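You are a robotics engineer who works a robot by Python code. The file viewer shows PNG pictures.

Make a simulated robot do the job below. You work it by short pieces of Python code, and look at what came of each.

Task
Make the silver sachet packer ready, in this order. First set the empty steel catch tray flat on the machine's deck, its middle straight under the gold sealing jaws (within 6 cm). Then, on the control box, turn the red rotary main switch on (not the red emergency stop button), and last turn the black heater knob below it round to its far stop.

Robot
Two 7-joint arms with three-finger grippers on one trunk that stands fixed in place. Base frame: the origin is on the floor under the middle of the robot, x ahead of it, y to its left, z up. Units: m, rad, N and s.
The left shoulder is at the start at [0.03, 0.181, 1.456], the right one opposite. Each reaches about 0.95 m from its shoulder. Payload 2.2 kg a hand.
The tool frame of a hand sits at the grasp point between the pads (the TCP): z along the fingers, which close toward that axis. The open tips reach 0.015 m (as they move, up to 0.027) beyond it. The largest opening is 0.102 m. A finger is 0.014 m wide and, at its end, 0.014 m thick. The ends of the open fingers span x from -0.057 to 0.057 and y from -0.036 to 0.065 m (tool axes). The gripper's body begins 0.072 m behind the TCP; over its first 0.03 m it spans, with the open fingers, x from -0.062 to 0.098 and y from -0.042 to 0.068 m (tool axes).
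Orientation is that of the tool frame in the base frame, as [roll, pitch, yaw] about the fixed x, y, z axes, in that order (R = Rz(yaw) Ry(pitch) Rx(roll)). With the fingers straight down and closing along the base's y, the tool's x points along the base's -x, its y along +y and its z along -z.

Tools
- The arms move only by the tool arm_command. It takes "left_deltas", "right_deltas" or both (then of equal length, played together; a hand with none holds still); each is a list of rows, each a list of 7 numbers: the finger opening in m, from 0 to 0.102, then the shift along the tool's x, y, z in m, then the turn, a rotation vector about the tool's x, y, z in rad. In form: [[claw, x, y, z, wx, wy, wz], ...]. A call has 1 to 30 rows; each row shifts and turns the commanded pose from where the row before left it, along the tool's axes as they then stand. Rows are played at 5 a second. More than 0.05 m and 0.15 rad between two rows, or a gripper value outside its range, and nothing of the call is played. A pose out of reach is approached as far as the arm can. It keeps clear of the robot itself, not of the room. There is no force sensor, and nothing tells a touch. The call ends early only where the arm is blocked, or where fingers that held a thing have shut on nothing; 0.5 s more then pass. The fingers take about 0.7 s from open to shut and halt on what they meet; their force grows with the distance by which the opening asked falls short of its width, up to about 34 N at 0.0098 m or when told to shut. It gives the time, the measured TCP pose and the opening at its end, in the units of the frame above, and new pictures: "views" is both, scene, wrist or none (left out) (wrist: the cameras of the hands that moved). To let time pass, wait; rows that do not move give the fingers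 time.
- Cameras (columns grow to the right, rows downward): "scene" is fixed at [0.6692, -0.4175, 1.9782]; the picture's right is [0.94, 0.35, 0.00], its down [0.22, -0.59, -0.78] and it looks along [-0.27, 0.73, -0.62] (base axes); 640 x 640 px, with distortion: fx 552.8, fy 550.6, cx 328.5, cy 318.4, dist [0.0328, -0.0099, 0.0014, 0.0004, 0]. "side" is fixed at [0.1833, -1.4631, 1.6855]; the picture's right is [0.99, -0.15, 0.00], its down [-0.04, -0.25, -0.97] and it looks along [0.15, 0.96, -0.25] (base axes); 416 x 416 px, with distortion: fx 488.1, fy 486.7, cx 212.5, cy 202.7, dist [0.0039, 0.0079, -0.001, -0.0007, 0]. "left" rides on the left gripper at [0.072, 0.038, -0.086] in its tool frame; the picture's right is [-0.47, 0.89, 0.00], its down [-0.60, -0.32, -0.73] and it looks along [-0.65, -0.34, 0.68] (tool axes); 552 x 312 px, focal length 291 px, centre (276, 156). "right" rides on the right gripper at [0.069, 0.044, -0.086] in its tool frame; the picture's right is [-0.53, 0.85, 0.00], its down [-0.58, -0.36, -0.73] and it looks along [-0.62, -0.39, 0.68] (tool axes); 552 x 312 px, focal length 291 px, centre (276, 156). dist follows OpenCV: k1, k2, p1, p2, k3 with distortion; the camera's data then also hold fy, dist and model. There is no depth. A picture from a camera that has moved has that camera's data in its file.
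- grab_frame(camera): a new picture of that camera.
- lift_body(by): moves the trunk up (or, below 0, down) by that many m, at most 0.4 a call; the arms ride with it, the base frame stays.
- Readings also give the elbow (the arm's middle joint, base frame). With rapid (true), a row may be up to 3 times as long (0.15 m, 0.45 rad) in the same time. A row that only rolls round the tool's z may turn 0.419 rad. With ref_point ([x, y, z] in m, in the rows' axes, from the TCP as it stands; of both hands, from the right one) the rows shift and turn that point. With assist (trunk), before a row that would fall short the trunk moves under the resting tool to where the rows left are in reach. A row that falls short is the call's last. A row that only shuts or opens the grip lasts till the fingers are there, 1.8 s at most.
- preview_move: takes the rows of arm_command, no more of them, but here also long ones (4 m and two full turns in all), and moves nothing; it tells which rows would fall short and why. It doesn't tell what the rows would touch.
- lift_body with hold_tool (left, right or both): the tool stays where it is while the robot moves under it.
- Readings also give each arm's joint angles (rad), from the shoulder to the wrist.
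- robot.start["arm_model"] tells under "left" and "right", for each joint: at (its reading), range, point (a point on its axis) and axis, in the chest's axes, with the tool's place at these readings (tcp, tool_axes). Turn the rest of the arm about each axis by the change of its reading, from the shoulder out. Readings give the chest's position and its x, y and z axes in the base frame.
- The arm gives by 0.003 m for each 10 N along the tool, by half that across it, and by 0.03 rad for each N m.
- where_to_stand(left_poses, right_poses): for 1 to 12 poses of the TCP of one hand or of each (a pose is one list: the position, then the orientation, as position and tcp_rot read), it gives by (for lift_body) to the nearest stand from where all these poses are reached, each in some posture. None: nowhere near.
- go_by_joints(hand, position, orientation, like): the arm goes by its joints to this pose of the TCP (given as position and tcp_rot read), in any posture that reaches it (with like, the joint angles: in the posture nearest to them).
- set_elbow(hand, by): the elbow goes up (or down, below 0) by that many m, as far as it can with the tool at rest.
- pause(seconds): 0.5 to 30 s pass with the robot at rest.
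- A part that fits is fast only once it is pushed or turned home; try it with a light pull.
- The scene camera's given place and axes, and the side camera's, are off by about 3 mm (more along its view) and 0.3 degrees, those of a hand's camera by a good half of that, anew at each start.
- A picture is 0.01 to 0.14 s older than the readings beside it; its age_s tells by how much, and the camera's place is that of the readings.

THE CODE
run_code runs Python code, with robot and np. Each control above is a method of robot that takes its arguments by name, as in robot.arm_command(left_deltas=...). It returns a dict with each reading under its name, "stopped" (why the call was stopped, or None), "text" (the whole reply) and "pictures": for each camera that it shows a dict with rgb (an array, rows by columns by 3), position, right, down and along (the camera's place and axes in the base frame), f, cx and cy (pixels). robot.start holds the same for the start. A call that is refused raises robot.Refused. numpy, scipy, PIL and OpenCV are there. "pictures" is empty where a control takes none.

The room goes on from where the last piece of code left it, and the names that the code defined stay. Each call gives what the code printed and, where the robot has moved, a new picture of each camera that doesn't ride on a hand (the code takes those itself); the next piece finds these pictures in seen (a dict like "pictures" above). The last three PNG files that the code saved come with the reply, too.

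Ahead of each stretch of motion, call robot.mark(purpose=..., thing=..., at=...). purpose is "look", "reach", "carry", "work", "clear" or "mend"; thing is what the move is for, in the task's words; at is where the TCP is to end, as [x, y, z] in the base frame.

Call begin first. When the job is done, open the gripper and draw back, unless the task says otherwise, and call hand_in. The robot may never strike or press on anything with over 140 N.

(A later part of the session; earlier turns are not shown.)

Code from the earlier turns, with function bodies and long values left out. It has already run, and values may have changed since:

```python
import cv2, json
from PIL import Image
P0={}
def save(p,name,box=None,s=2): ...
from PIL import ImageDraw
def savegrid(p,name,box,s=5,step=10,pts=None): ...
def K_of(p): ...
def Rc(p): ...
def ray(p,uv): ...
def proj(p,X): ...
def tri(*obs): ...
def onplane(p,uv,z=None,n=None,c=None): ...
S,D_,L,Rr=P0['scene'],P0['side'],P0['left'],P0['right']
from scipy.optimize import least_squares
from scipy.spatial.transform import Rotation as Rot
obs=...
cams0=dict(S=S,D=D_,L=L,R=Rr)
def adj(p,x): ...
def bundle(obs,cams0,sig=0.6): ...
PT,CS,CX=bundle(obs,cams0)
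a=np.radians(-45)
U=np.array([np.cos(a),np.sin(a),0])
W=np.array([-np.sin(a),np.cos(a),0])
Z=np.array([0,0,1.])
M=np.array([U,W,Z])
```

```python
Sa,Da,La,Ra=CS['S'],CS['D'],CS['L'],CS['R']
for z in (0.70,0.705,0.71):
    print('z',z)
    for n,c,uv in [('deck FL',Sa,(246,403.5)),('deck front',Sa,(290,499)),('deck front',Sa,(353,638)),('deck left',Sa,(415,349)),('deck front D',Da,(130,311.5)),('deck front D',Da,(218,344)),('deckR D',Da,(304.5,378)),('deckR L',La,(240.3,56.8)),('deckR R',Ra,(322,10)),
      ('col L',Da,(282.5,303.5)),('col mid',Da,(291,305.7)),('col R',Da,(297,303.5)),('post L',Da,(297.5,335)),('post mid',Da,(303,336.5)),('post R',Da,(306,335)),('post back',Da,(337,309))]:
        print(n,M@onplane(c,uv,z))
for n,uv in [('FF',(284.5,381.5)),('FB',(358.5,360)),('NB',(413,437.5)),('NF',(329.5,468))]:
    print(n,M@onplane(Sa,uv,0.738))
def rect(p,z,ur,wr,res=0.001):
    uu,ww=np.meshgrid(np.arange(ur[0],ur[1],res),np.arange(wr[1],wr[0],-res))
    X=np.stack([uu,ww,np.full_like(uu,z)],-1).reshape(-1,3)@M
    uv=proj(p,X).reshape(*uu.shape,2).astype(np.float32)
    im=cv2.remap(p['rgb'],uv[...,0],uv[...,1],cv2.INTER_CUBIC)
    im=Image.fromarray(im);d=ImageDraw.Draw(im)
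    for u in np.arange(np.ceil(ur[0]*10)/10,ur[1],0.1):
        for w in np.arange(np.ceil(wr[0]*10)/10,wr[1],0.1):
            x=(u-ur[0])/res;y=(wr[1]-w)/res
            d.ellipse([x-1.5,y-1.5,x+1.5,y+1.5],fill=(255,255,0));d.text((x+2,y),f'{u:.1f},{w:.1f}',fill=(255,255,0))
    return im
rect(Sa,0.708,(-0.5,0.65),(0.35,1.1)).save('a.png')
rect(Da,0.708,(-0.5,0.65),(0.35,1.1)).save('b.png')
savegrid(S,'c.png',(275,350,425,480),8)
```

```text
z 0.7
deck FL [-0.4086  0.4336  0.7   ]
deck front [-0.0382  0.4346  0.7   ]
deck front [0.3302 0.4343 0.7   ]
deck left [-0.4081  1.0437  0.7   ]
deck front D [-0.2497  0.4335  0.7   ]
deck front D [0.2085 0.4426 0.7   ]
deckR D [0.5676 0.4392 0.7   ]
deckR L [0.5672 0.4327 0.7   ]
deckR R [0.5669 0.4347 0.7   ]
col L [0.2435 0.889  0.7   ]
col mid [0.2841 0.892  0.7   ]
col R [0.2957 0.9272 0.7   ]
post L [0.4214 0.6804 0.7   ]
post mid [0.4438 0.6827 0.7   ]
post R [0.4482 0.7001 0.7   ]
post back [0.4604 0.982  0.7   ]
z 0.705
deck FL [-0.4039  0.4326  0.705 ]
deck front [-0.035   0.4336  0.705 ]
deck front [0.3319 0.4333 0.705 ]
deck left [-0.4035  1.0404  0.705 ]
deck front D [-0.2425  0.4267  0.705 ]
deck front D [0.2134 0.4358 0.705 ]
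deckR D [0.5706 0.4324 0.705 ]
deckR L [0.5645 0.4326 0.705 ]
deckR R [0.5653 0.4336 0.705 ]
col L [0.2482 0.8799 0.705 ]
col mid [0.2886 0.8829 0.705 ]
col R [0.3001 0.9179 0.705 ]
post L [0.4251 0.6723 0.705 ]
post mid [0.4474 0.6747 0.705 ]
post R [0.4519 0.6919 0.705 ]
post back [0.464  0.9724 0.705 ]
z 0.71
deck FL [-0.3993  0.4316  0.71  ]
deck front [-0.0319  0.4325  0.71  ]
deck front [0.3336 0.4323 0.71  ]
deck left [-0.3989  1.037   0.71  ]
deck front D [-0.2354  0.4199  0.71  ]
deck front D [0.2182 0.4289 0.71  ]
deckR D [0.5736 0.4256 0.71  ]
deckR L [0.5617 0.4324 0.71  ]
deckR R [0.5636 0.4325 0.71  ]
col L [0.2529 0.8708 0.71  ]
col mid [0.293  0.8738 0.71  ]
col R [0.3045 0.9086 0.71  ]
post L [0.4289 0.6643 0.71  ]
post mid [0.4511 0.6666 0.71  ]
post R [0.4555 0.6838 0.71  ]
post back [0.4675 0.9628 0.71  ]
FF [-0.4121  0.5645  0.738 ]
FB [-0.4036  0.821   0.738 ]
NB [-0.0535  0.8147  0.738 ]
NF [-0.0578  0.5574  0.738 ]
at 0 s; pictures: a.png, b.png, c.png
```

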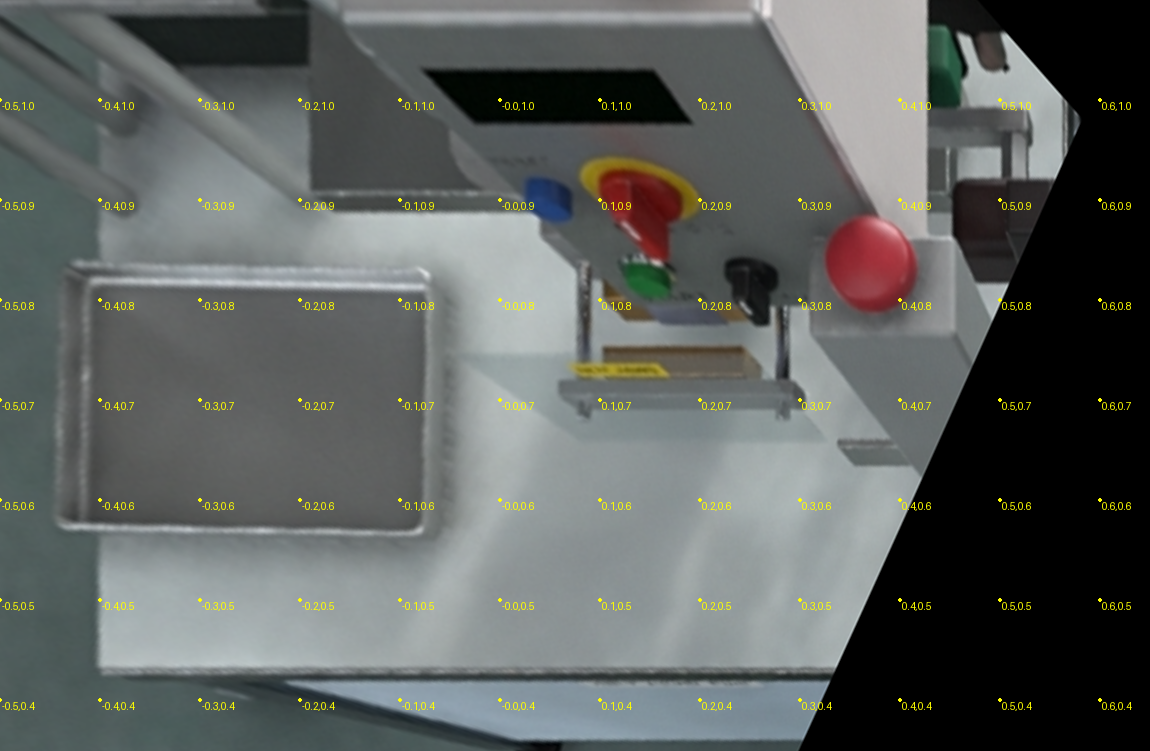

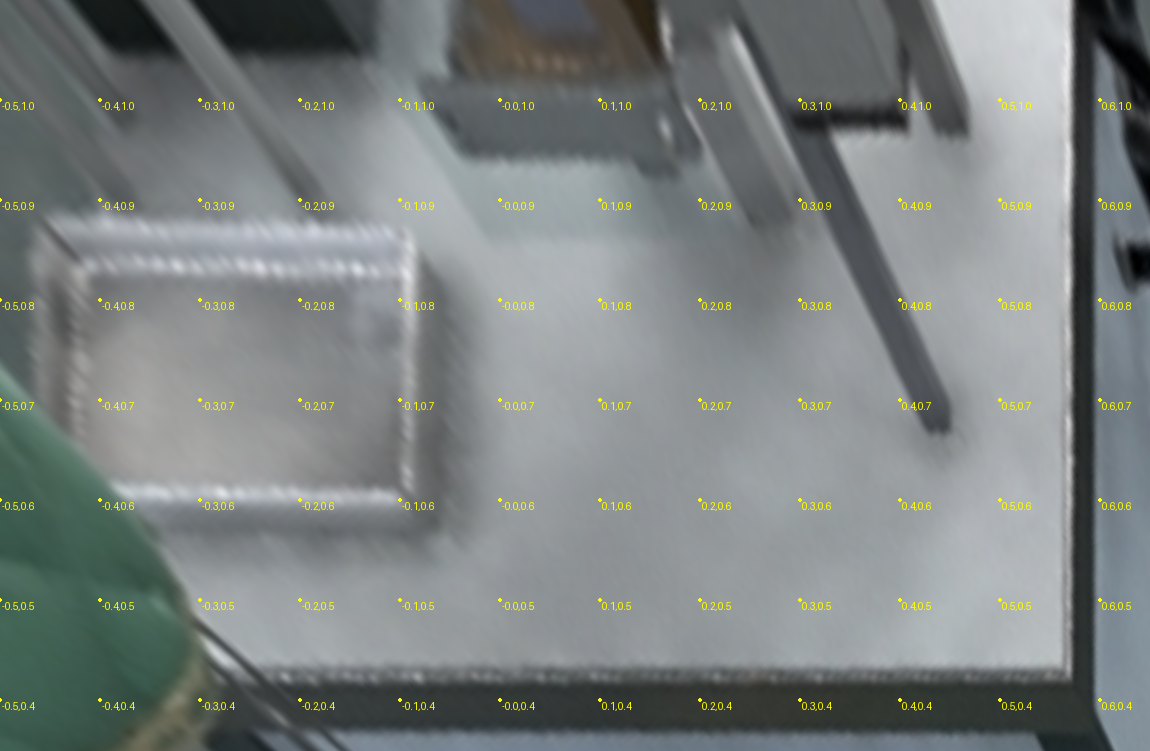

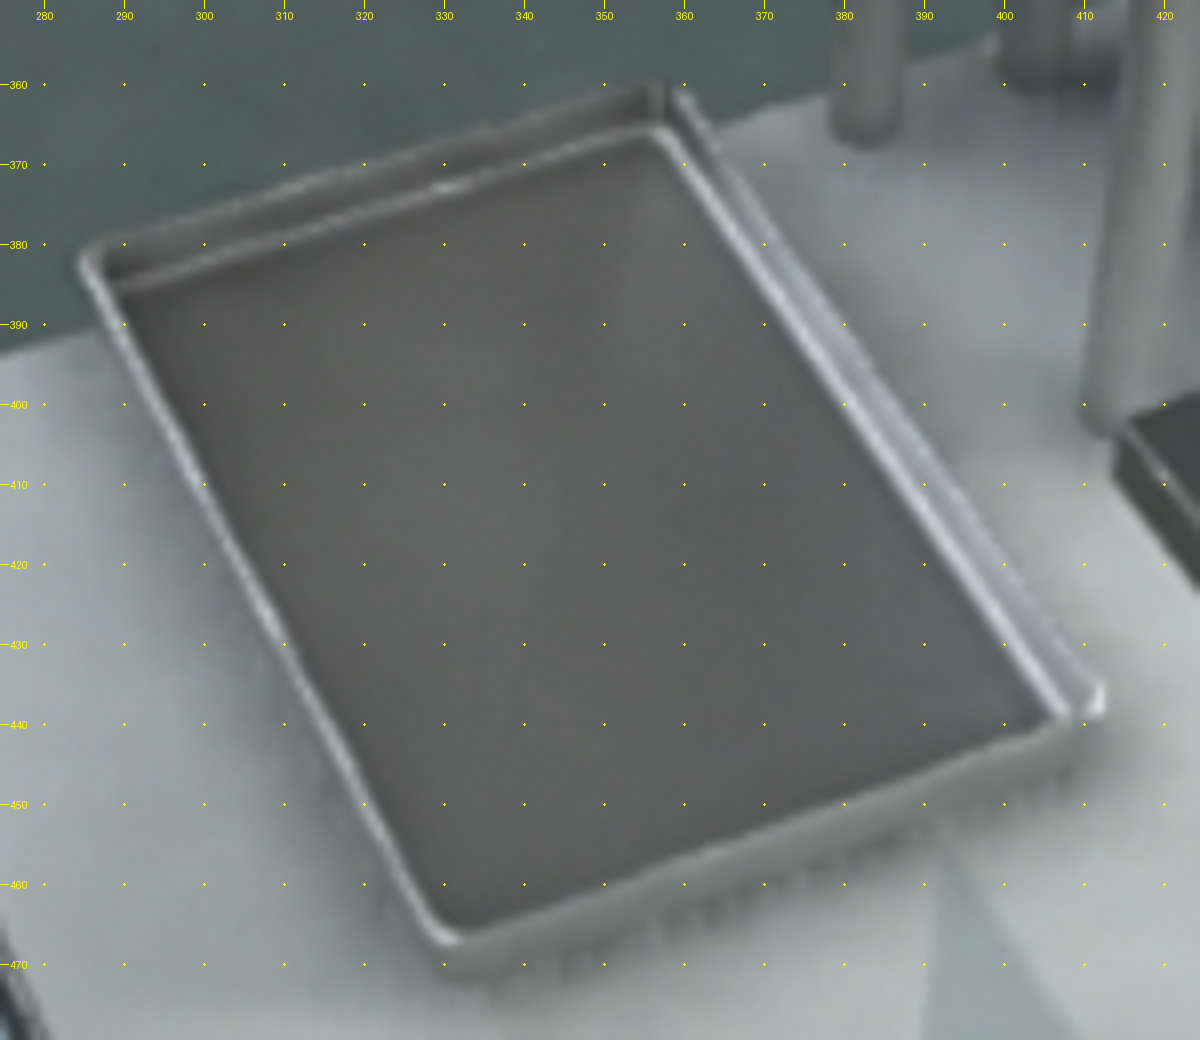

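```python
for n,c,uv in [('guard TL',Sa,(392,453)),('guard BL',Sa,(387,502)),('guard BR',Sa,(443,590)),('guard BL D',Da,(231,291)),('guard BR D',Da,(281,303))]:
    print(n,M@onplane(c,uv,n=W,c=0.602))
print('guard BL',M@tri((Sa,(387,502)),(Da,(231,291)))[0], 'BR', M@tri((Sa,(443,590)),(Da,(281,303)))[0])
for a_,b_ in [((369,83.5),(154.5,97)),((476,143),(227.5,99.5)),((584,122),(259,97.5)),((372,282),(164,212))]:
    X,e=tri((Sa,a_),(Da,b_));print('hopper',M@X,e)
def B(u,w,z): return np.array([u,w,z])@M
def Rof(rpy): return Rot.from_euler('xyz',rpy).as_matrix()
def rpy(R): return Rot.from_matrix(R).as_euler('xyz')
def Rv(v): return Rot.from_rotvec(v).as_matrix()
def frame(z,camdir):
    # tool z along z, tool azimuth 30 deg (camera side) along camdir
    z=np.array(z,float);z/=np.linalg.norm(z);c=np.array(camdir,float);c=c-z*(c@z);c/=np.linalg.norm(c)
    return np.array([c,np.cross(z,c),z]).T@Rv([0,0,-np.radians(30)])
AM=robot.start['arm_model']
def fk(h,q):
    m=AM[h];R=np.eye(3);t=np.zeros(3);pts=[]
    for i in range(7):
        p=np.array(m['point'][i]);a=np.array(m['axis'][i]);a/=np.linalg.norm(a)
        pts.append(R@p+t)
        Ri=Rv(a*(q[i]-m['at'][i]));t=R@(p-Ri@p)+t;R=R@Ri
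    return R@np.array(m['tcp'])+t,R@np.array(m['tool_axes']).T,np.array(pts)
def ik(h,p,R,q0,dz):
    c=np.array([0.003,0.0005,1.454+dz]);rg=np.array(AM[h]['range']);q0=np.clip(q0,rg[:,0]+1e-3,rg[:,1]-1e-3)
    def f(q):
        a,b,_=fk(h,q);return np.r_[(a+c-p)*10,Rot.from_matrix(b@R.T).as_rotvec()*2,(q-q0)*0.02]
    r=least_squares(f,q0,bounds=(rg[:,0],rg[:,1]));return r.x,np.linalg.norm(r.fun[:6]),fk(h,r.x)[2]+c
tl=np.radians(6)
Rg=frame(-Z*np.cos(tl)+W*np.sin(tl),-W)
lp=[list(B(-0.235,0.56,0.735))+list(rpy(Rg)),list(B(0.235,0.555,0.735))+list(rpy(Rg))]
Rs=frame(W,-U)
rp=[list(B(0.442,0.53,1.317))+list(rpy(Rs)),list(B(0.467,0.53,1.238))+list(rpy(Rs))]
print(robot.where_to_stand(left_poses=lp)['text'])
print(robot.where_to_stand(right_poses=rp)['text'])
for dz in (-0.1,-0.2,-0.3):
    print(dz)
    for P_ in lp+[list(B(0.1,0.4,0.9))+list(rpy(Rg))]:
        q,e,pts=ik('left',np.array(P_[:3]),Rg,np.array([0,1.0,0,1.2,0,1,0]),dz);print(' L',q,round(e,3),M@pts[3])
    for P_ in rp+[list(B(0.442,0.42,1.317))]:
        q,e,pts=ik('right',np.array(P_[:3]),Rs,np.array([0,0.7,0,1.5,-1.5,1,0]),dz);print(' R',q,round(e,3),M@pts[3])
```

```text
guard TL [0.1587 0.602  1.0327]
guard BL [0.1601 0.602  0.8566]
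guard BR [0.383  0.602  0.8677]
guard BL D [0.1584 0.602  0.8448]
guard BR D [0.3843 0.602  0.8577]
guard BL [0.1525 0.6078 0.8418] BR [0.379  0.6071 0.8548]
hopper [-0.4542  0.8437  1.5898] [ 0.2763  0.397  -0.6017 -0.7663]
hopper [-0.0391  0.8495  1.5883] [ 0.2158  0.2557 -0.5864 -0.4845]
hopper [-0.0405  1.1127  1.5875] [ 0.1923  0.207  -0.5519 -0.3585]
hopper [-0.4348  0.8726  1.0158] [ 0.0149  0.0166 -0.03   -0.0216]
by: -0.3
by: 0.0
-0.1
 L [ 1.2072  0.8022  1.1257  0.6597 -0.535   0.153   0.6021] 0.002 [-0.2228  0.4155  1.288 ]
 L [ 0.3068  1.3293  0.8277  0.4125 -0.8397  0.5182  1.7188] 0.002 [0.0658 0.4047 1.2383]
 L [ 0.2914  0.0965  1.6581  1.1301 -1.433   0.3848  2.3882] 0.003 [-0.0391  0.3465  1.4444]
 R [-0.1286  0.7293  0.2134  1.6932 -0.7835 -0.9341  1.1555] 0.001 [0.387  0.0745 1.5744]
 R [-0.0395  0.8999  0.2217  1.581  -0.8486 -1.0092  1.1303] 0.001 [0.4154 0.0964 1.5138]
 R [ 0.0216  0.5241  0.2592  1.9743 -0.8892 -1.0634  1.0999] 0.001 [0.3972 0.0028 1.6054]
-0.2
 L [ 1.1814  0.4315  1.1954  0.954  -0.5636  0.166   0.6532] 0.002 [-0.2267  0.4112  1.2866]
 L [ 0.2447  0.95    0.9653  0.6838 -0.8635  0.5234  1.8071] 0.002 [0.0572 0.4192 1.2391]
 L [ 0.1861 -0.3117  1.6581  1.3672 -1.0099  0.4775  2.0329] 0.002 [-0.0742  0.3027  1.4189]
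 R [-0.1961  0.5948  0.1188  1.7402 -0.8179 -0.7798  1.2932] 0.0 [0.3603 0.0376 1.528 ]
 R [-0.1061  0.7285  0.1592  1.6712 -0.8523 -0.89    1.2365] 0.0 [0.3913 0.0647 1.4809]
 R [-0.0607  0.3663  0.1449  2.0306 -0.9136 -0.8986  1.2741] 0.0 [ 0.355  -0.0417  1.5596]
-0.3
 L [ 1.152   0.2071  1.0116  1.3463 -0.5664  0.1879  0.6812] 0.002 [-0.2303  0.4041  1.2838]
 L [ 0.1806  0.7006  0.8813  1.0132 -0.8404  0.551   1.8439] 0.002 [0.046  0.4249 1.2339]
 L [ 0.0763 -0.2987  1.188   1.7735 -0.888   0.546   2.0063] 0.002 [-0.0964  0.3002  1.4038]
 R [-0.2618 -0.1149  1.6581  0.2235  1.4105  0.4827 -0.7254] 0.003 [ 0.2723 -0.0018  1.3141]
 R [-0.1717  0.6075  0.0639  1.7016 -0.9117 -0.7398  1.3975] 0.001 [0.3646 0.0307 1.4303]
 R [-0.1419 -0.5417  1.5608  0.8821  1.6169  0.5918 -1.0012] 0.002 [ 0.255  -0.0963  1.3718]
at 0 s; pictures: scene, side
```

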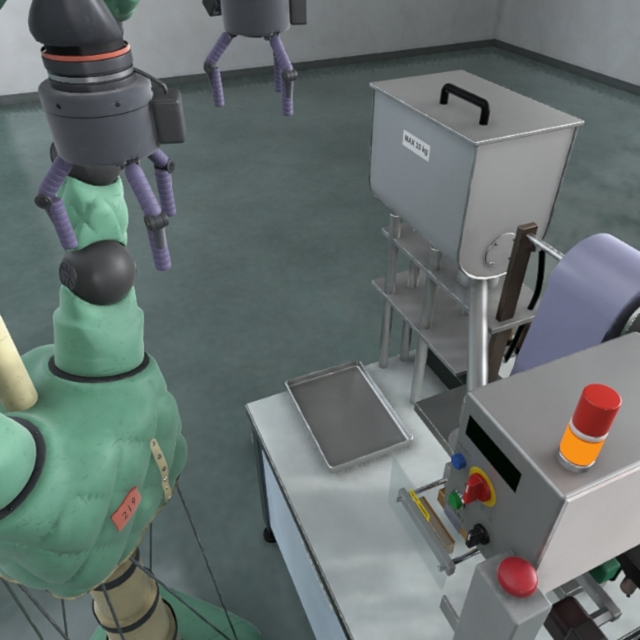

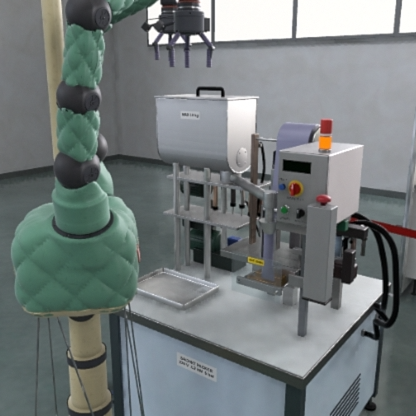

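```python
print(robot.where_to_stand(left_poses=lp,right_poses=rp)['text'])
from scipy.spatial.transform import Slerp
from scipy.interpolate import CubicSpline
last=dict(robot.start)
def cur(h): return np.array(last[h+'_position']),Rof(last[h+'_tcp_rot'])
def prof(n,ramp=0.3):
    t=(np.arange(n)+0.5)/n;v=np.minimum(1,np.minimum(t,1-t)/ramp);v=np.sin(v*np.pi/2)
    return np.cumsum(v)/v.sum()
def bez(P,s):
    P=np.array(P,float);t=np.linspace(0,1,400)[:,None,None];Q=np.repeat(P[None],400,0)
    while Q.shape[1]>1: Q=Q[:,:-1]*(1-t)+Q[:,1:]*t
    Q=Q[:,0];l=np.r_[0,np.cumsum(np.linalg.norm(np.diff(Q,axis=0),axis=1))]
    if l[-1]<1e-9: return np.repeat(P[:1],len(s),0)
    l/=l[-1];return np.stack([np.interp(s,l,Q[:,i]) for i in range(3)],1)
def path(p0,R0,ctrl,R1,n,g0,g1,rotend=1.0,ramp=0.3):
    s=prof(n,ramp);ps=bez([p0]+list(ctrl),s);rv=Rot.from_matrix(R1@R0.T).as_rotvec()
    return [(p,Rv(rv*min(1,si/rotend))@R0,g0+(g1-g0)*min(1,si/rotend)) for p,si in zip(ps,s)]
def rows_of(p0,R0,poses):
    rows=[]
    for p,R,g in poses:
        rows.append([float(g)]+list(map(float,R0.T@(p-p0)))+list(map(float,Rot.from_matrix(R0.T@R).as_rotvec())));p0,R0=p,R
    return rows
def lim(rows):
    r=np.array(rows);return np.linalg.norm(r[:,1:4],axis=1).max(),np.linalg.norm(r[:,4:],axis=1).max()
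def upd(r):
    global last
    last.update({k:v for k,v in r.items()});print(r['text']);return r
def simq(h,poses,dz,q=None):
    q=np.array(last[h+'_joint angles']) if q is None else q
    for i,(p,R,g) in enumerate(poses):
        q,e,pts=ik(h,p,R,q,dz)
        if i%2==1 or i==len(poses)-1: print(i,M@p,q.round(2),round(e,3),'elbow',(M@pts[3]).round(2))
    return q
p0,R0=cur('left');p0=p0-[0,0,0.3]
pre=B(-0.235,0.548,0.83)
ps=path(p0,R0,[B(-0.235,0.53,1.1),pre],Rg,22,0.1,0.05,0.9)
print(lim(rows_of(p0,R0,ps)))
q=simq('left',ps,-0.3)
q=simq('left',path(B(-0.235,0.56,0.75),Rg,[B(0.235,0.555,0.75)],Rg,14,0,0),-0.3,q)
```

```text
by: -0.3
(np.float64(0.04040136564599707), np.float64(0.08472420900157382))
1 [0.0142 0.4236 1.4347] [-0.25 -0.17 -0.03  1.47 -0.36  1.94  0.17] 0.0 elbow [-0.22  0.22  1.51]
3 [-0.0154  0.4364  1.3932] [-0.11 -0.27  0.    1.61 -0.36  1.81  0.17] 0.0 elbow [-0.24  0.2   1.5 ]
5 [-0.0557  0.454   1.3331] [ 0.12 -0.37  0.05  1.77 -0.35  1.62  0.15] 0.0 elbow [-0.25  0.17  1.5 ]
7 [-0.0967  0.4723  1.2659] [ 0.38 -0.43  0.11  1.91 -0.33  1.39  0.12] 0.0 elbow [-0.24  0.14  1.51]
9 [-0.1344  0.4896  1.1966] [ 0.61 -0.44  0.18  1.99 -0.3   1.16  0.11] 0.0 elbow [-0.21  0.15  1.51]
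11 [-0.1679  0.5057  1.1248] [ 0.8  -0.39  0.26  2.04 -0.28  0.93  0.13] 0.0 elbow [-0.2   0.18  1.51]
13 [-0.1962  0.5202  1.0506] [ 0.94 -0.29  0.36  2.03 -0.27  0.7   0.2 ] 0.0 elbow [-0.19  0.23  1.5 ]
15 [-0.2179  0.5326  0.9738] [ 1.04 -0.16  0.45  1.98 -0.3   0.49  0.34] 0.0 elbow [-0.21  0.29  1.47]
17 [-0.2307  0.5418  0.901 ] [ 1.1  -0.03  0.57  1.89 -0.39  0.33  0.54] 0.0 elbow [-0.22  0.34  1.43]
19 [-0.2347  0.5466  0.8489] [ 1.12  0.07  0.65  1.79 -0.48  0.24  0.62] 0.0 elbow [-0.23  0.37  1.39]
21 [-0.235  0.548  0.83 ] [ 1.13  0.1   0.69  1.75 -0.52  0.22  0.66] 0.0 elbow [-0.23  0.38  1.37]
1 [-0.2043  0.5597  0.75  ] [ 1.08  0.18  0.99  1.42 -0.74  0.19  0.92] 0.0 elbow [-0.22  0.41  1.3 ]
3 [-0.1285  0.5589  0.75  ] [ 0.91  0.07  1.21  1.3  -0.85  0.26  1.18] 0.0 elbow [-0.17  0.39  1.29]
5 [-0.0428  0.558   0.75  ] [ 0.71  0.06  1.33  1.18 -0.89  0.34  1.4 ] 0.0 elbow [-0.13  0.39  1.28]
7 [0.0428 0.557  0.75  ] [ 0.52  0.15  1.36  1.07 -0.88  0.43  1.56] 0.0 elbow [-0.08  0.39  1.27]
9 [0.1285 0.5561 0.75  ] [ 0.35  0.3   1.31  0.94 -0.82  0.51  1.66] 0.0 elbow [-0.03  0.4   1.25]
11 [0.2043 0.5553 0.75  ] [ 0.22  0.47  1.22  0.81 -0.75  0.6   1.7 ] 0.0 elbow [0.01 0.4  1.24]
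13 [0.235 0.555 0.75 ] [ 0.17  0.56  1.17  0.76 -0.72  0.63  1.71] 0.0 elbow [0.03 0.4  1.23]
at 0 s; pictures: scene, side
```

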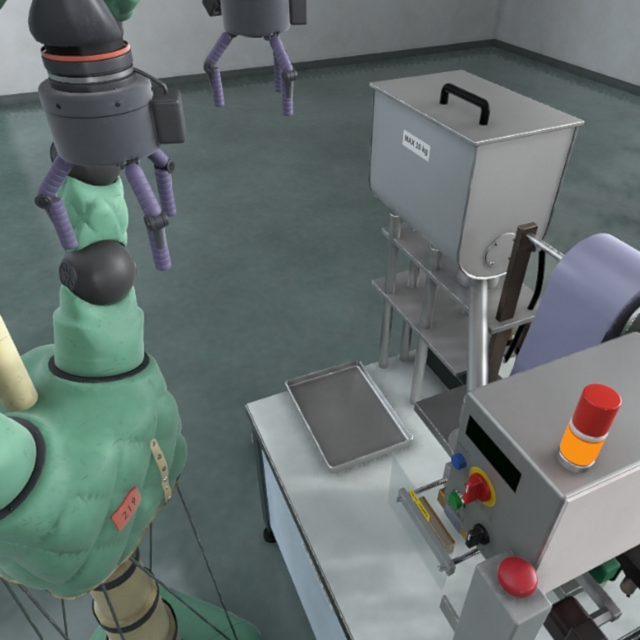

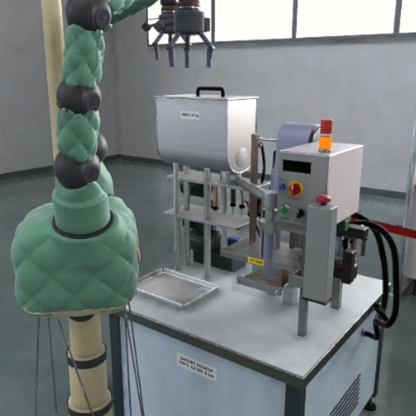

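```python
robot.mark(purpose='reach',thing='steel catch tray',at=[float(v) for v in B(-0.235,0.56,0.735)])
upd(robot.lift_body(by=-0.3))
def grab(c): return robot.grab_frame(camera=c)['pictures'][c]
L1=grab('left');R1=grab('right')
save(L1,'left.png');save(R1,'right.png')
p0,R0=cur('left')
ps=path(p0,R0,[B(-0.235,0.53,1.1),pre],Rg,20,0.1,0.05,0.9)
rows=rows_of(p0,R0,ps);print(lim(rows))
print(robot.preview_move(left_deltas=rows)['text'])
```

```text
time_s: 4.2
left_position: [0.3148, 0.279, 1.4505]
left_tcp_rot: [-3.138, -0.002, 3.141]
left_grip_width: 0.1001
left_joint angles: [-0.307, -0.127, -0.042, 1.403, -0.365, 1.991, 0.173]
left_elbow: [0.0107, 0.3133, 1.508]
right_position: [0.3385, -0.0541, 1.4236]
right_tcp_rot: [-3.14, -0.002, 3.14]
right_grip_width: 0.0995
right_joint angles: [-0.757, 0.185, -0.154, 1.494, -0.264, 1.854, 0.714]
right_elbow: [0.0862, -0.2576, 1.5204]
trunk travel left (down, up): [-0.24, 0.3]
chest position: [0.0009, -0.0002, 1.1537]
chest axes: [[1.0, 0.0, -0.0016], [0.0, 1.0, -0.0006], [0.0016, 0.0006, 1.0]]
(np.float64(0.04448671318735011), np.float64(0.09317856462531675))
every row is in reach
at 4 s; pictures: scene, side, left.png, right.png
```

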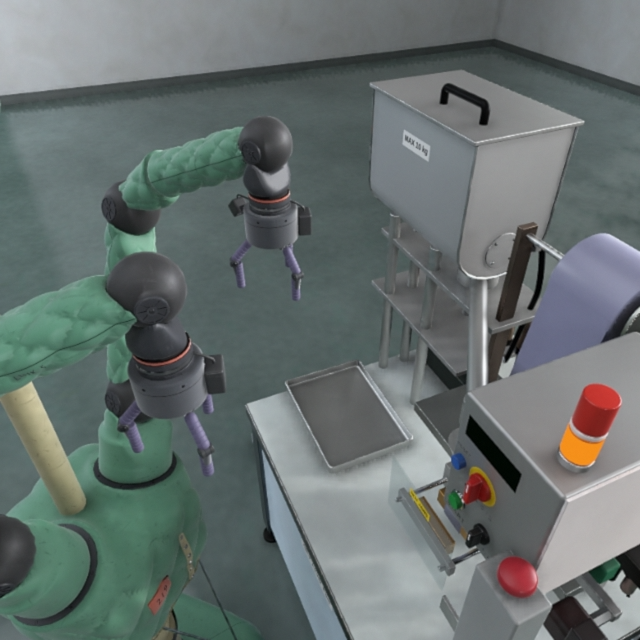

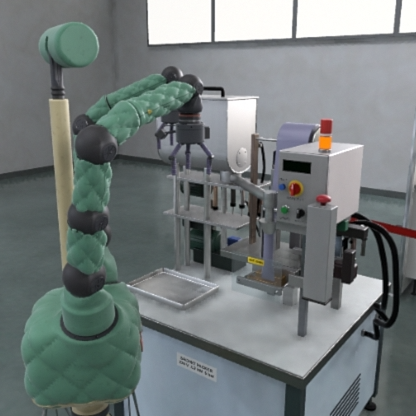

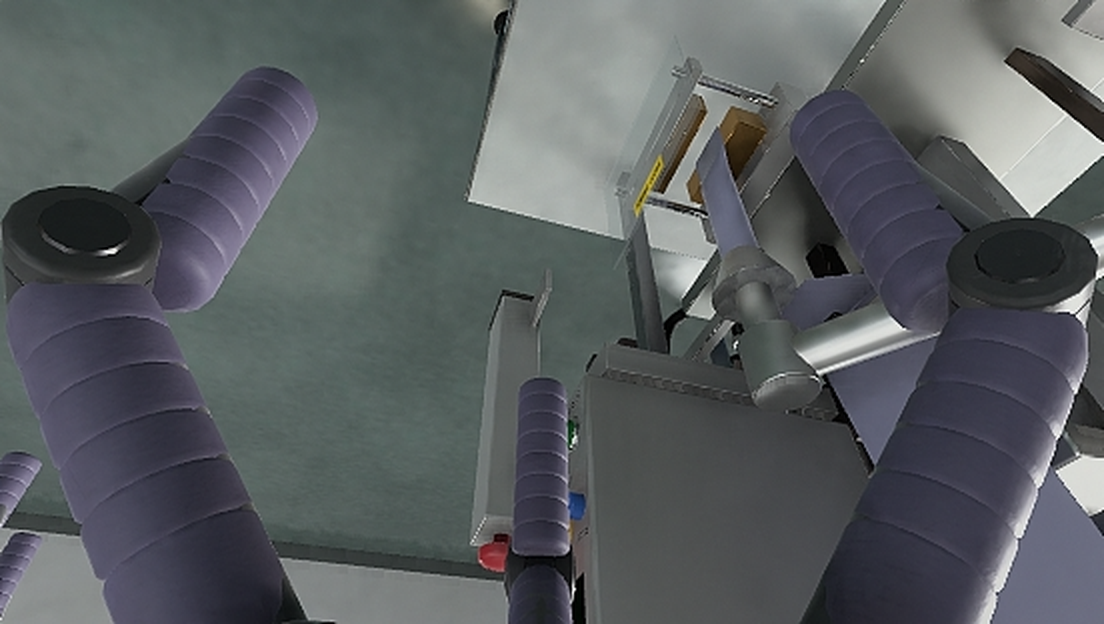

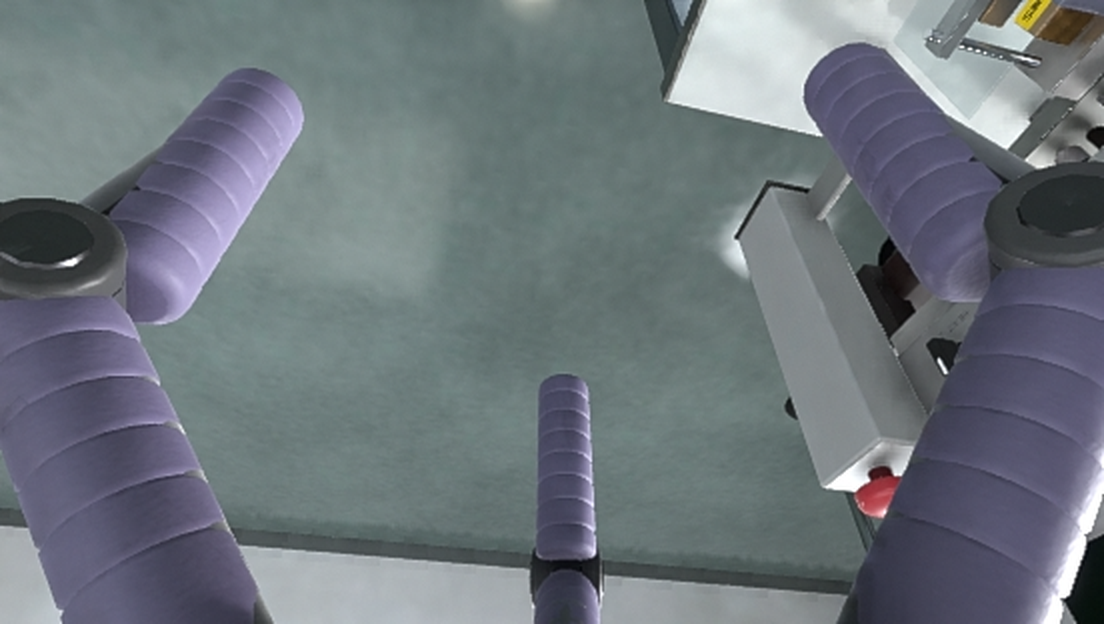

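```python
zt=-Z*np.cos(tl)+W*np.sin(tl)
Rg=np.array([U,np.cross(zt,U),zt]).T
print(M@Rg)
p0,R0=cur('left')
pre=B(-0.235,0.549,0.82)
ps=path(p0,R0,[B(-0.235,0.53,1.1),pre],Rg,22,0.1,0.05,1.0)
rows=rows_of(p0,R0,ps);print(lim(rows))
ext=[(B(-0.235,0.558,0.735),Rg,0.05),(B(-0.235,0.558,0.75),Rg,0.05),(B(-0.1,0.55,0.75),Rg,0.05),(B(0.05,0.55,0.75),Rg,0.05),(B(0.235,0.545,0.75),Rg,0.05),(B(0.235,0.545,0.735),Rg,0.05),(B(0.235,0.53,0.79),Rg,0.05),(B(0.1,0.4,0.9),Rg,0.05)]
print(robot.preview_move(left_deltas=rows_of(p0,R0,ps+ext))['text'])
q=simq('left',ps+[e for e in ext for _ in (0,1)],-0.3)
S1=seen['scene'];D1=seen['side']
savegrid(S1,'a.png',(200,110,340,320),5)
savegrid(D1,'b.png',(115,250,235,330),10)
```

```text
[[ 1.      0.     -0.    ]
 [ 0.     -0.9945  0.1045]
 [ 0.     -0.1045 -0.9945]]
(np.float64(0.041005844167628126), np.float64(0.13689946028358463))
every row is in reach
1 [0.0143 0.4246 1.4355] [-0.25 -0.17 -0.03  1.46 -0.36  1.94  0.19] 0.0 elbow [-0.22  0.22  1.51]
3 [-0.0157  0.4374  1.3933] [-0.1  -0.27  0.01  1.6  -0.35  1.81  0.26] 0.0 elbow [-0.24  0.2   1.5 ]
5 [-0.0565  0.455   1.3321] [ 0.13 -0.38  0.06  1.77 -0.34  1.61  0.33] 0.0 elbow [-0.25  0.17  1.5 ]
7 [-0.0978  0.4734  1.2637] [ 0.4  -0.44  0.13  1.9  -0.31  1.39  0.39] 0.0 elbow [-0.23  0.14  1.51]
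9 [-0.1356  0.4907  1.193 ] [ 0.64 -0.44  0.2   1.98 -0.27  1.15  0.47] 0.0 elbow [-0.21  0.15  1.51]
11 [-0.169   0.5068  1.1199] [ 0.83 -0.39  0.29  2.02 -0.25  0.92  0.6 ] 0.0 elbow [-0.19  0.19  1.51]
13 [-0.197   0.5212  1.0442] [ 0.96 -0.29  0.38  2.01 -0.24  0.69  0.77] 0.0 elbow [-0.19  0.24  1.5 ]
15 [-0.2184  0.5336  0.9661] [ 1.05 -0.16  0.49  1.95 -0.27  0.49  1.01] 0.0 elbow [-0.21  0.3   1.46]
17 [-0.2308  0.5427  0.8921] [ 1.11 -0.03  0.61  1.85 -0.35  0.33  1.3 ] 0.0 elbow [-0.22  0.35  1.42]
19 [-0.2347  0.5476  0.8391] [ 1.13  0.05  0.73  1.72 -0.45  0.25  1.57] 0.0 elbow [-0.23  0.37  1.38]
21 [-0.235  0.549  0.82 ] [ 1.13  0.07  0.79  1.66 -0.5   0.23  1.68] 0.0 elbow [-0.23  0.38  1.36]
23 [-0.235  0.558  0.735] [ 1.15  0.23  0.96  1.39 -0.64  0.17  1.8 ] 0.0 elbow [-0.23  0.41  1.29]
25 [-0.235  0.558  0.75 ] [ 1.15  0.2   0.93  1.44 -0.61  0.18  1.78] 0.0 elbow [-0.23  0.4   1.3 ]
27 [-0.1   0.55  0.75] [ 0.85  0.    1.34  1.23 -0.85  0.29  2.28] 0.0 elbow [-0.16  0.38  1.29]
29 [0.05 0.55 0.75] [ 0.5   0.12  1.42  1.03 -0.87  0.44  2.61] 0.0 elbow [-0.08  0.38  1.27]
31 [0.235 0.545 0.75 ] [ 0.16  0.53  1.22  0.75 -0.73  0.63  2.78] 0.0 elbow [0.03 0.39 1.23]
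33 [0.235 0.545 0.735] [ 0.17  0.57  1.21  0.72 -0.74  0.62  2.79] 0.0 elbow [0.04 0.39 1.22]
35 [0.235 0.53  0.79 ] [ 0.12  0.39  1.25  0.84 -0.71  0.66  2.8 ] 0.0 elbow [0.02 0.38 1.26]
37 [0.1 0.4 0.9] [ 0.08 -0.41  1.33  1.69 -0.82  0.58  2.97] 0.0 elbow [-0.1   0.28  1.39]
at 4 s; pictures: scene, side, a.png, b.png
```

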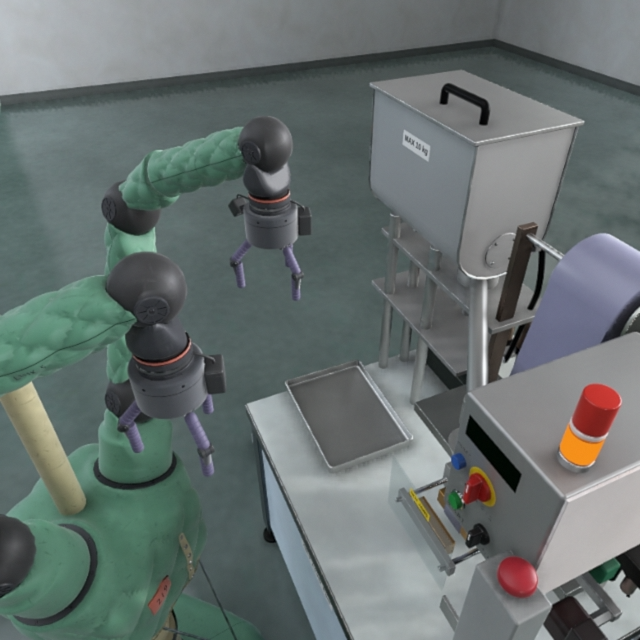

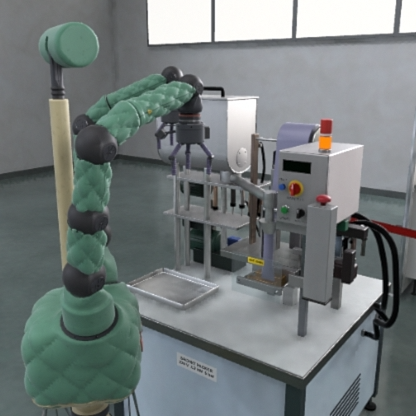

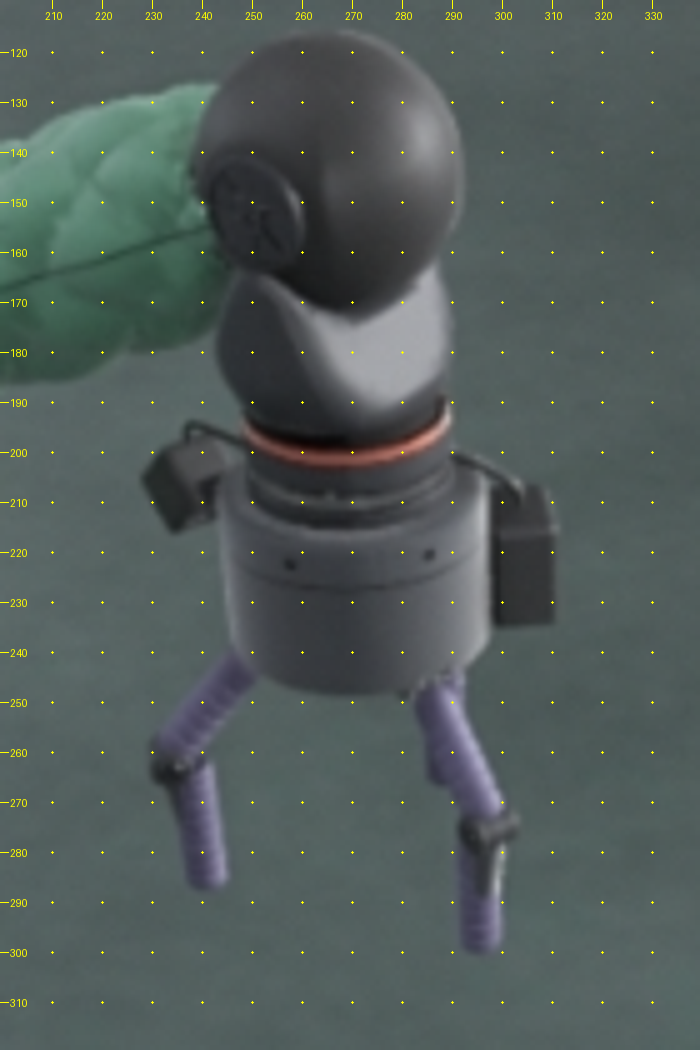

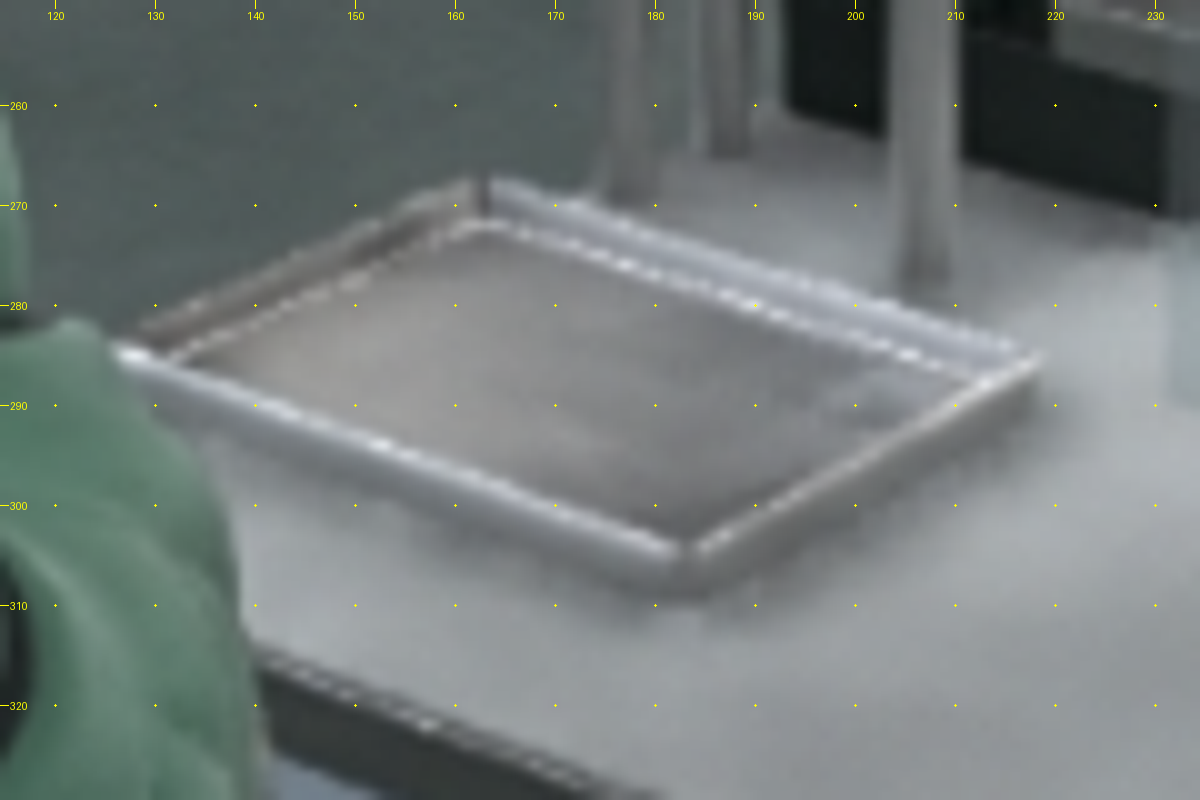

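```python
Rg0=Rg.copy()
Rg=Rv([0,0,np.radians(-1.1)])@Rg0
p0,R0=cur('left')
pre=B(-0.235,0.549,0.80)
ps=path(p0,R0,[B(-0.235,0.53,1.1),pre],Rg,22,0.1,0.045,1.0)
rows=rows_of(p0,R0,ps);print(lim(rows))
r=upd(robot.arm_command(left_deltas=rows))
L2=grab('left')
print(M@cur('left')[0],Rot.from_matrix(cur('left')[1]@Rg.T).as_rotvec())
corn=np.array([[-0.4121,0.5645],[-0.4036,0.821],[-0.0535,0.8147],[-0.0578,0.5574]])
def outline(c,z,n=20): return np.array([B(*(c[i]+(c[(i+1)%4]-c[i])*t),z) for i in range(4) for t in np.linspace(0,1,n,endpoint=False)])
def vis(p,X): 
    X=X[(X-p['position'])@p['along']>0.01];return proj(p,X)
savegrid(L2,'left.png',(0,0,552,312),2.5,20,vis(L2,outline(corn,0.738)))
```

```text
(np.float64(0.04210118316190276), np.float64(0.13578648730476048))
time_s: 9.9
left_position: [0.2212, 0.5537, 0.8006]
left_tcp_rot: [-3.036, 0.003, -0.803]
left_grip_width: 0.0431
left_joint angles: [1.14, 0.079, 0.845, 1.618, -0.536, 0.208, 1.691]
left_elbow: [0.1084, 0.434, 1.3502]
right_position: [0.3386, -0.0537, 1.4231]
right_tcp_rot: [-3.14, -0.002, 3.14]
right_grip_width: 0.0995
right_joint angles: [-0.756, 0.183, -0.152, 1.496, -0.264, 1.852, 0.712]
right_elbow: [0.0865, -0.2549, 1.5204]
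left joints allow a turn about the tool's z of: [5.411, -1.571]
trunk travel left (down, up): [-0.24, 0.3]
chest position: [0.0023, 0.0013, 1.1542]
chest axes: [[1.0, 0.0, -0.0016], [0.0, 1.0, -0.0014], [0.0016, 0.0014, 1.0]]
[-0.2351  0.5479  0.8006] [0.0028 0.0015 0.0016]
at 10 s; pictures: scene, side, left.png
```

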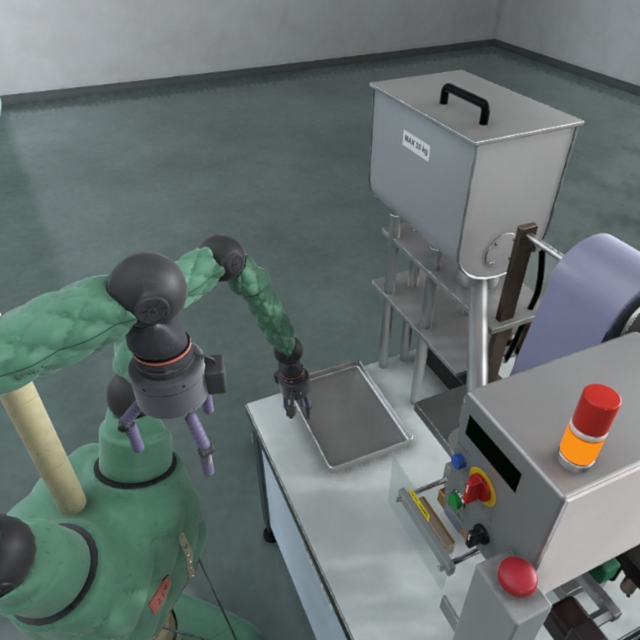

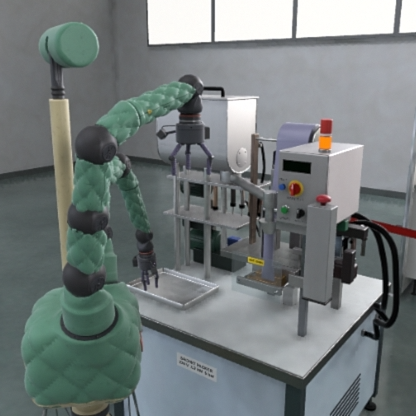

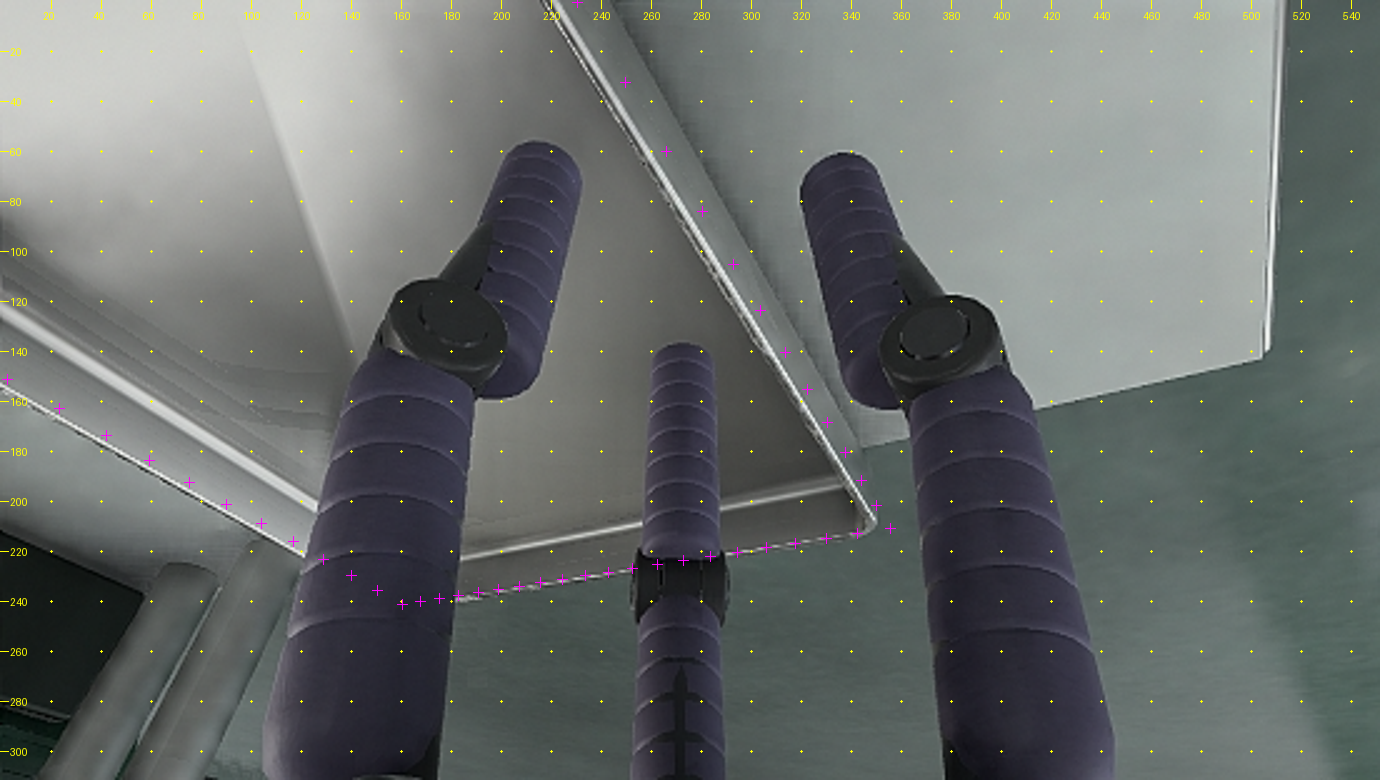

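```python
savegrid(L2,'a.png',(200,0,380,230),5)
for n,a_,b_ in [('deck FL',(246,403.5),(506,142)),('tray FF',(284.5,381.3),(352,212))]:
    X,e=tri((Sa,a_),(L2,b_));print(n,M@X,e)
print(M@L2['position'])
for z in (0.725,0.73,0.735,0.74):
    print(z,'front rim',[ (M@onplane(L2,uv,z))[:2] for uv in [(219,0),(281.5,100),(349,207)]],'back',[(M@onplane(L2,uv,z))[:2] for uv in [(0,153.5),(120,221)]],'left',[(M@onplane(L2,uv,z))[:2] for uv in [(183,239.5),(340,214)]])
    print('   scene',[(M@onplane(Sa,uv,z))[:2] for uv in [(285.3,381.3),(358.5,360),(412.7,437.5),(329.7,467.5)]])
    print('   side',[(M@onplane(Da,uv,z))[:2] for uv in [(125,284),(162.7,267.3),(219,285),(183,304.5)]])
for z in (0.695,0.7,0.705,0.71):
    print(z,'wall foot',[ (M@onplane(L2,uv,z))[:2] for uv in [(245,0),(343,172)]],'deck corner',M@onplane(L2,(506,142),z),M@onplane(Sa,(246,403.5),z))
```

```text
deck FL [-0.4053  0.4325  0.7023] [-0.0492  0.3483 -0.0138  0.0938]
tray FF [-0.4127  0.568   0.7381] [ 0.984  -0.2472  0.2986 -0.0703]
[-0.1646  0.5008  0.8836]
0.725 front rim [array([-0.1996,  0.571 ]), array([-0.2724,  0.5722]), array([-0.4243,  0.574 ])] back [array([-0.2157,  0.8525]), array([-0.3592,  0.8554])] left [array([-0.4309,  0.8117]), array([-0.435 ,  0.5874])]
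   scene [array([-0.4243,  0.5712]), array([-0.4159,  0.8277]), array([-0.0625,  0.8206]), array([-0.0677,  0.5626])]
   side [array([-0.4344,  0.5843]), array([-0.4299,  0.8467]), array([-0.0679,  0.8386]), array([-0.0758,  0.5808])]
0.73 front rim [array([-0.1985,  0.5688]), array([-0.269 ,  0.5699]), array([-0.4161,  0.5717])] back [array([-0.2141,  0.8414]), array([-0.3531,  0.8443])] left [array([-0.4225,  0.8019]), array([-0.4264,  0.5847])]
   scene [array([-0.4195,  0.5697]), array([-0.4112,  0.8251]), array([-0.0592,  0.8181]), array([-0.0644,  0.561 ])]
   side [array([-0.4261,  0.5766]), array([-0.4216,  0.8375]), array([-0.0615,  0.8295]), array([-0.0694,  0.573 ])]
0.735 front rim [array([-0.1974,  0.5665]), array([-0.2656,  0.5677]), array([-0.4079,  0.5694])] back [array([-0.2125,  0.8303]), array([-0.3469,  0.8331])] left [array([-0.4141,  0.7921]), array([-0.4179,  0.5819])]
   scene [array([-0.4147,  0.5681]), array([-0.4064,  0.8225]), array([-0.0559,  0.8155]), array([-0.061 ,  0.5595])]
   side [array([-0.4178,  0.5688]), array([-0.4133,  0.8284]), array([-0.0551,  0.8204]), array([-0.0629,  0.5653])]
0.74 front rim [array([-0.1963,  0.5643]), array([-0.2622,  0.5654]), array([-0.3998,  0.5671])] back [array([-0.2109,  0.8192]), array([-0.3408,  0.8219])] left [array([-0.4057,  0.7823]), array([-0.4094,  0.5792])]
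   scene [array([-0.41  ,  0.5665]), array([-0.4017,  0.8199]), array([-0.0526,  0.8129]), array([-0.0577,  0.558 ])]
   side [array([-0.4094,  0.5611]), array([-0.405 ,  0.8193]), array([-0.0487,  0.8113]), array([-0.0564,  0.5575])]
0.695 wall foot [array([-0.2137,  0.5695]), array([-0.4038,  0.5716])] deck corner [-0.4148  0.4297  0.695 ] [-0.4132  0.4346  0.695 ]
0.7 wall foot [array([-0.2124,  0.5676]), array([-0.3974,  0.5697])] deck corner [-0.4082  0.4316  0.7   ] [-0.4086  0.4336  0.7   ]
0.705 wall foot [array([-0.2111,  0.5658]), array([-0.3911,  0.5678])] deck corner [-0.4015  0.4335  0.705 ] [-0.4039  0.4326  0.705 ]
0.71 wall foot [array([-0.2098,  0.564 ]), array([-0.3847,  0.566 ])] deck corner [-0.3949  0.4354  0.71  ] [-0.3993  0.4316  0.71  ]
at 10 s; pictures: a.png
```

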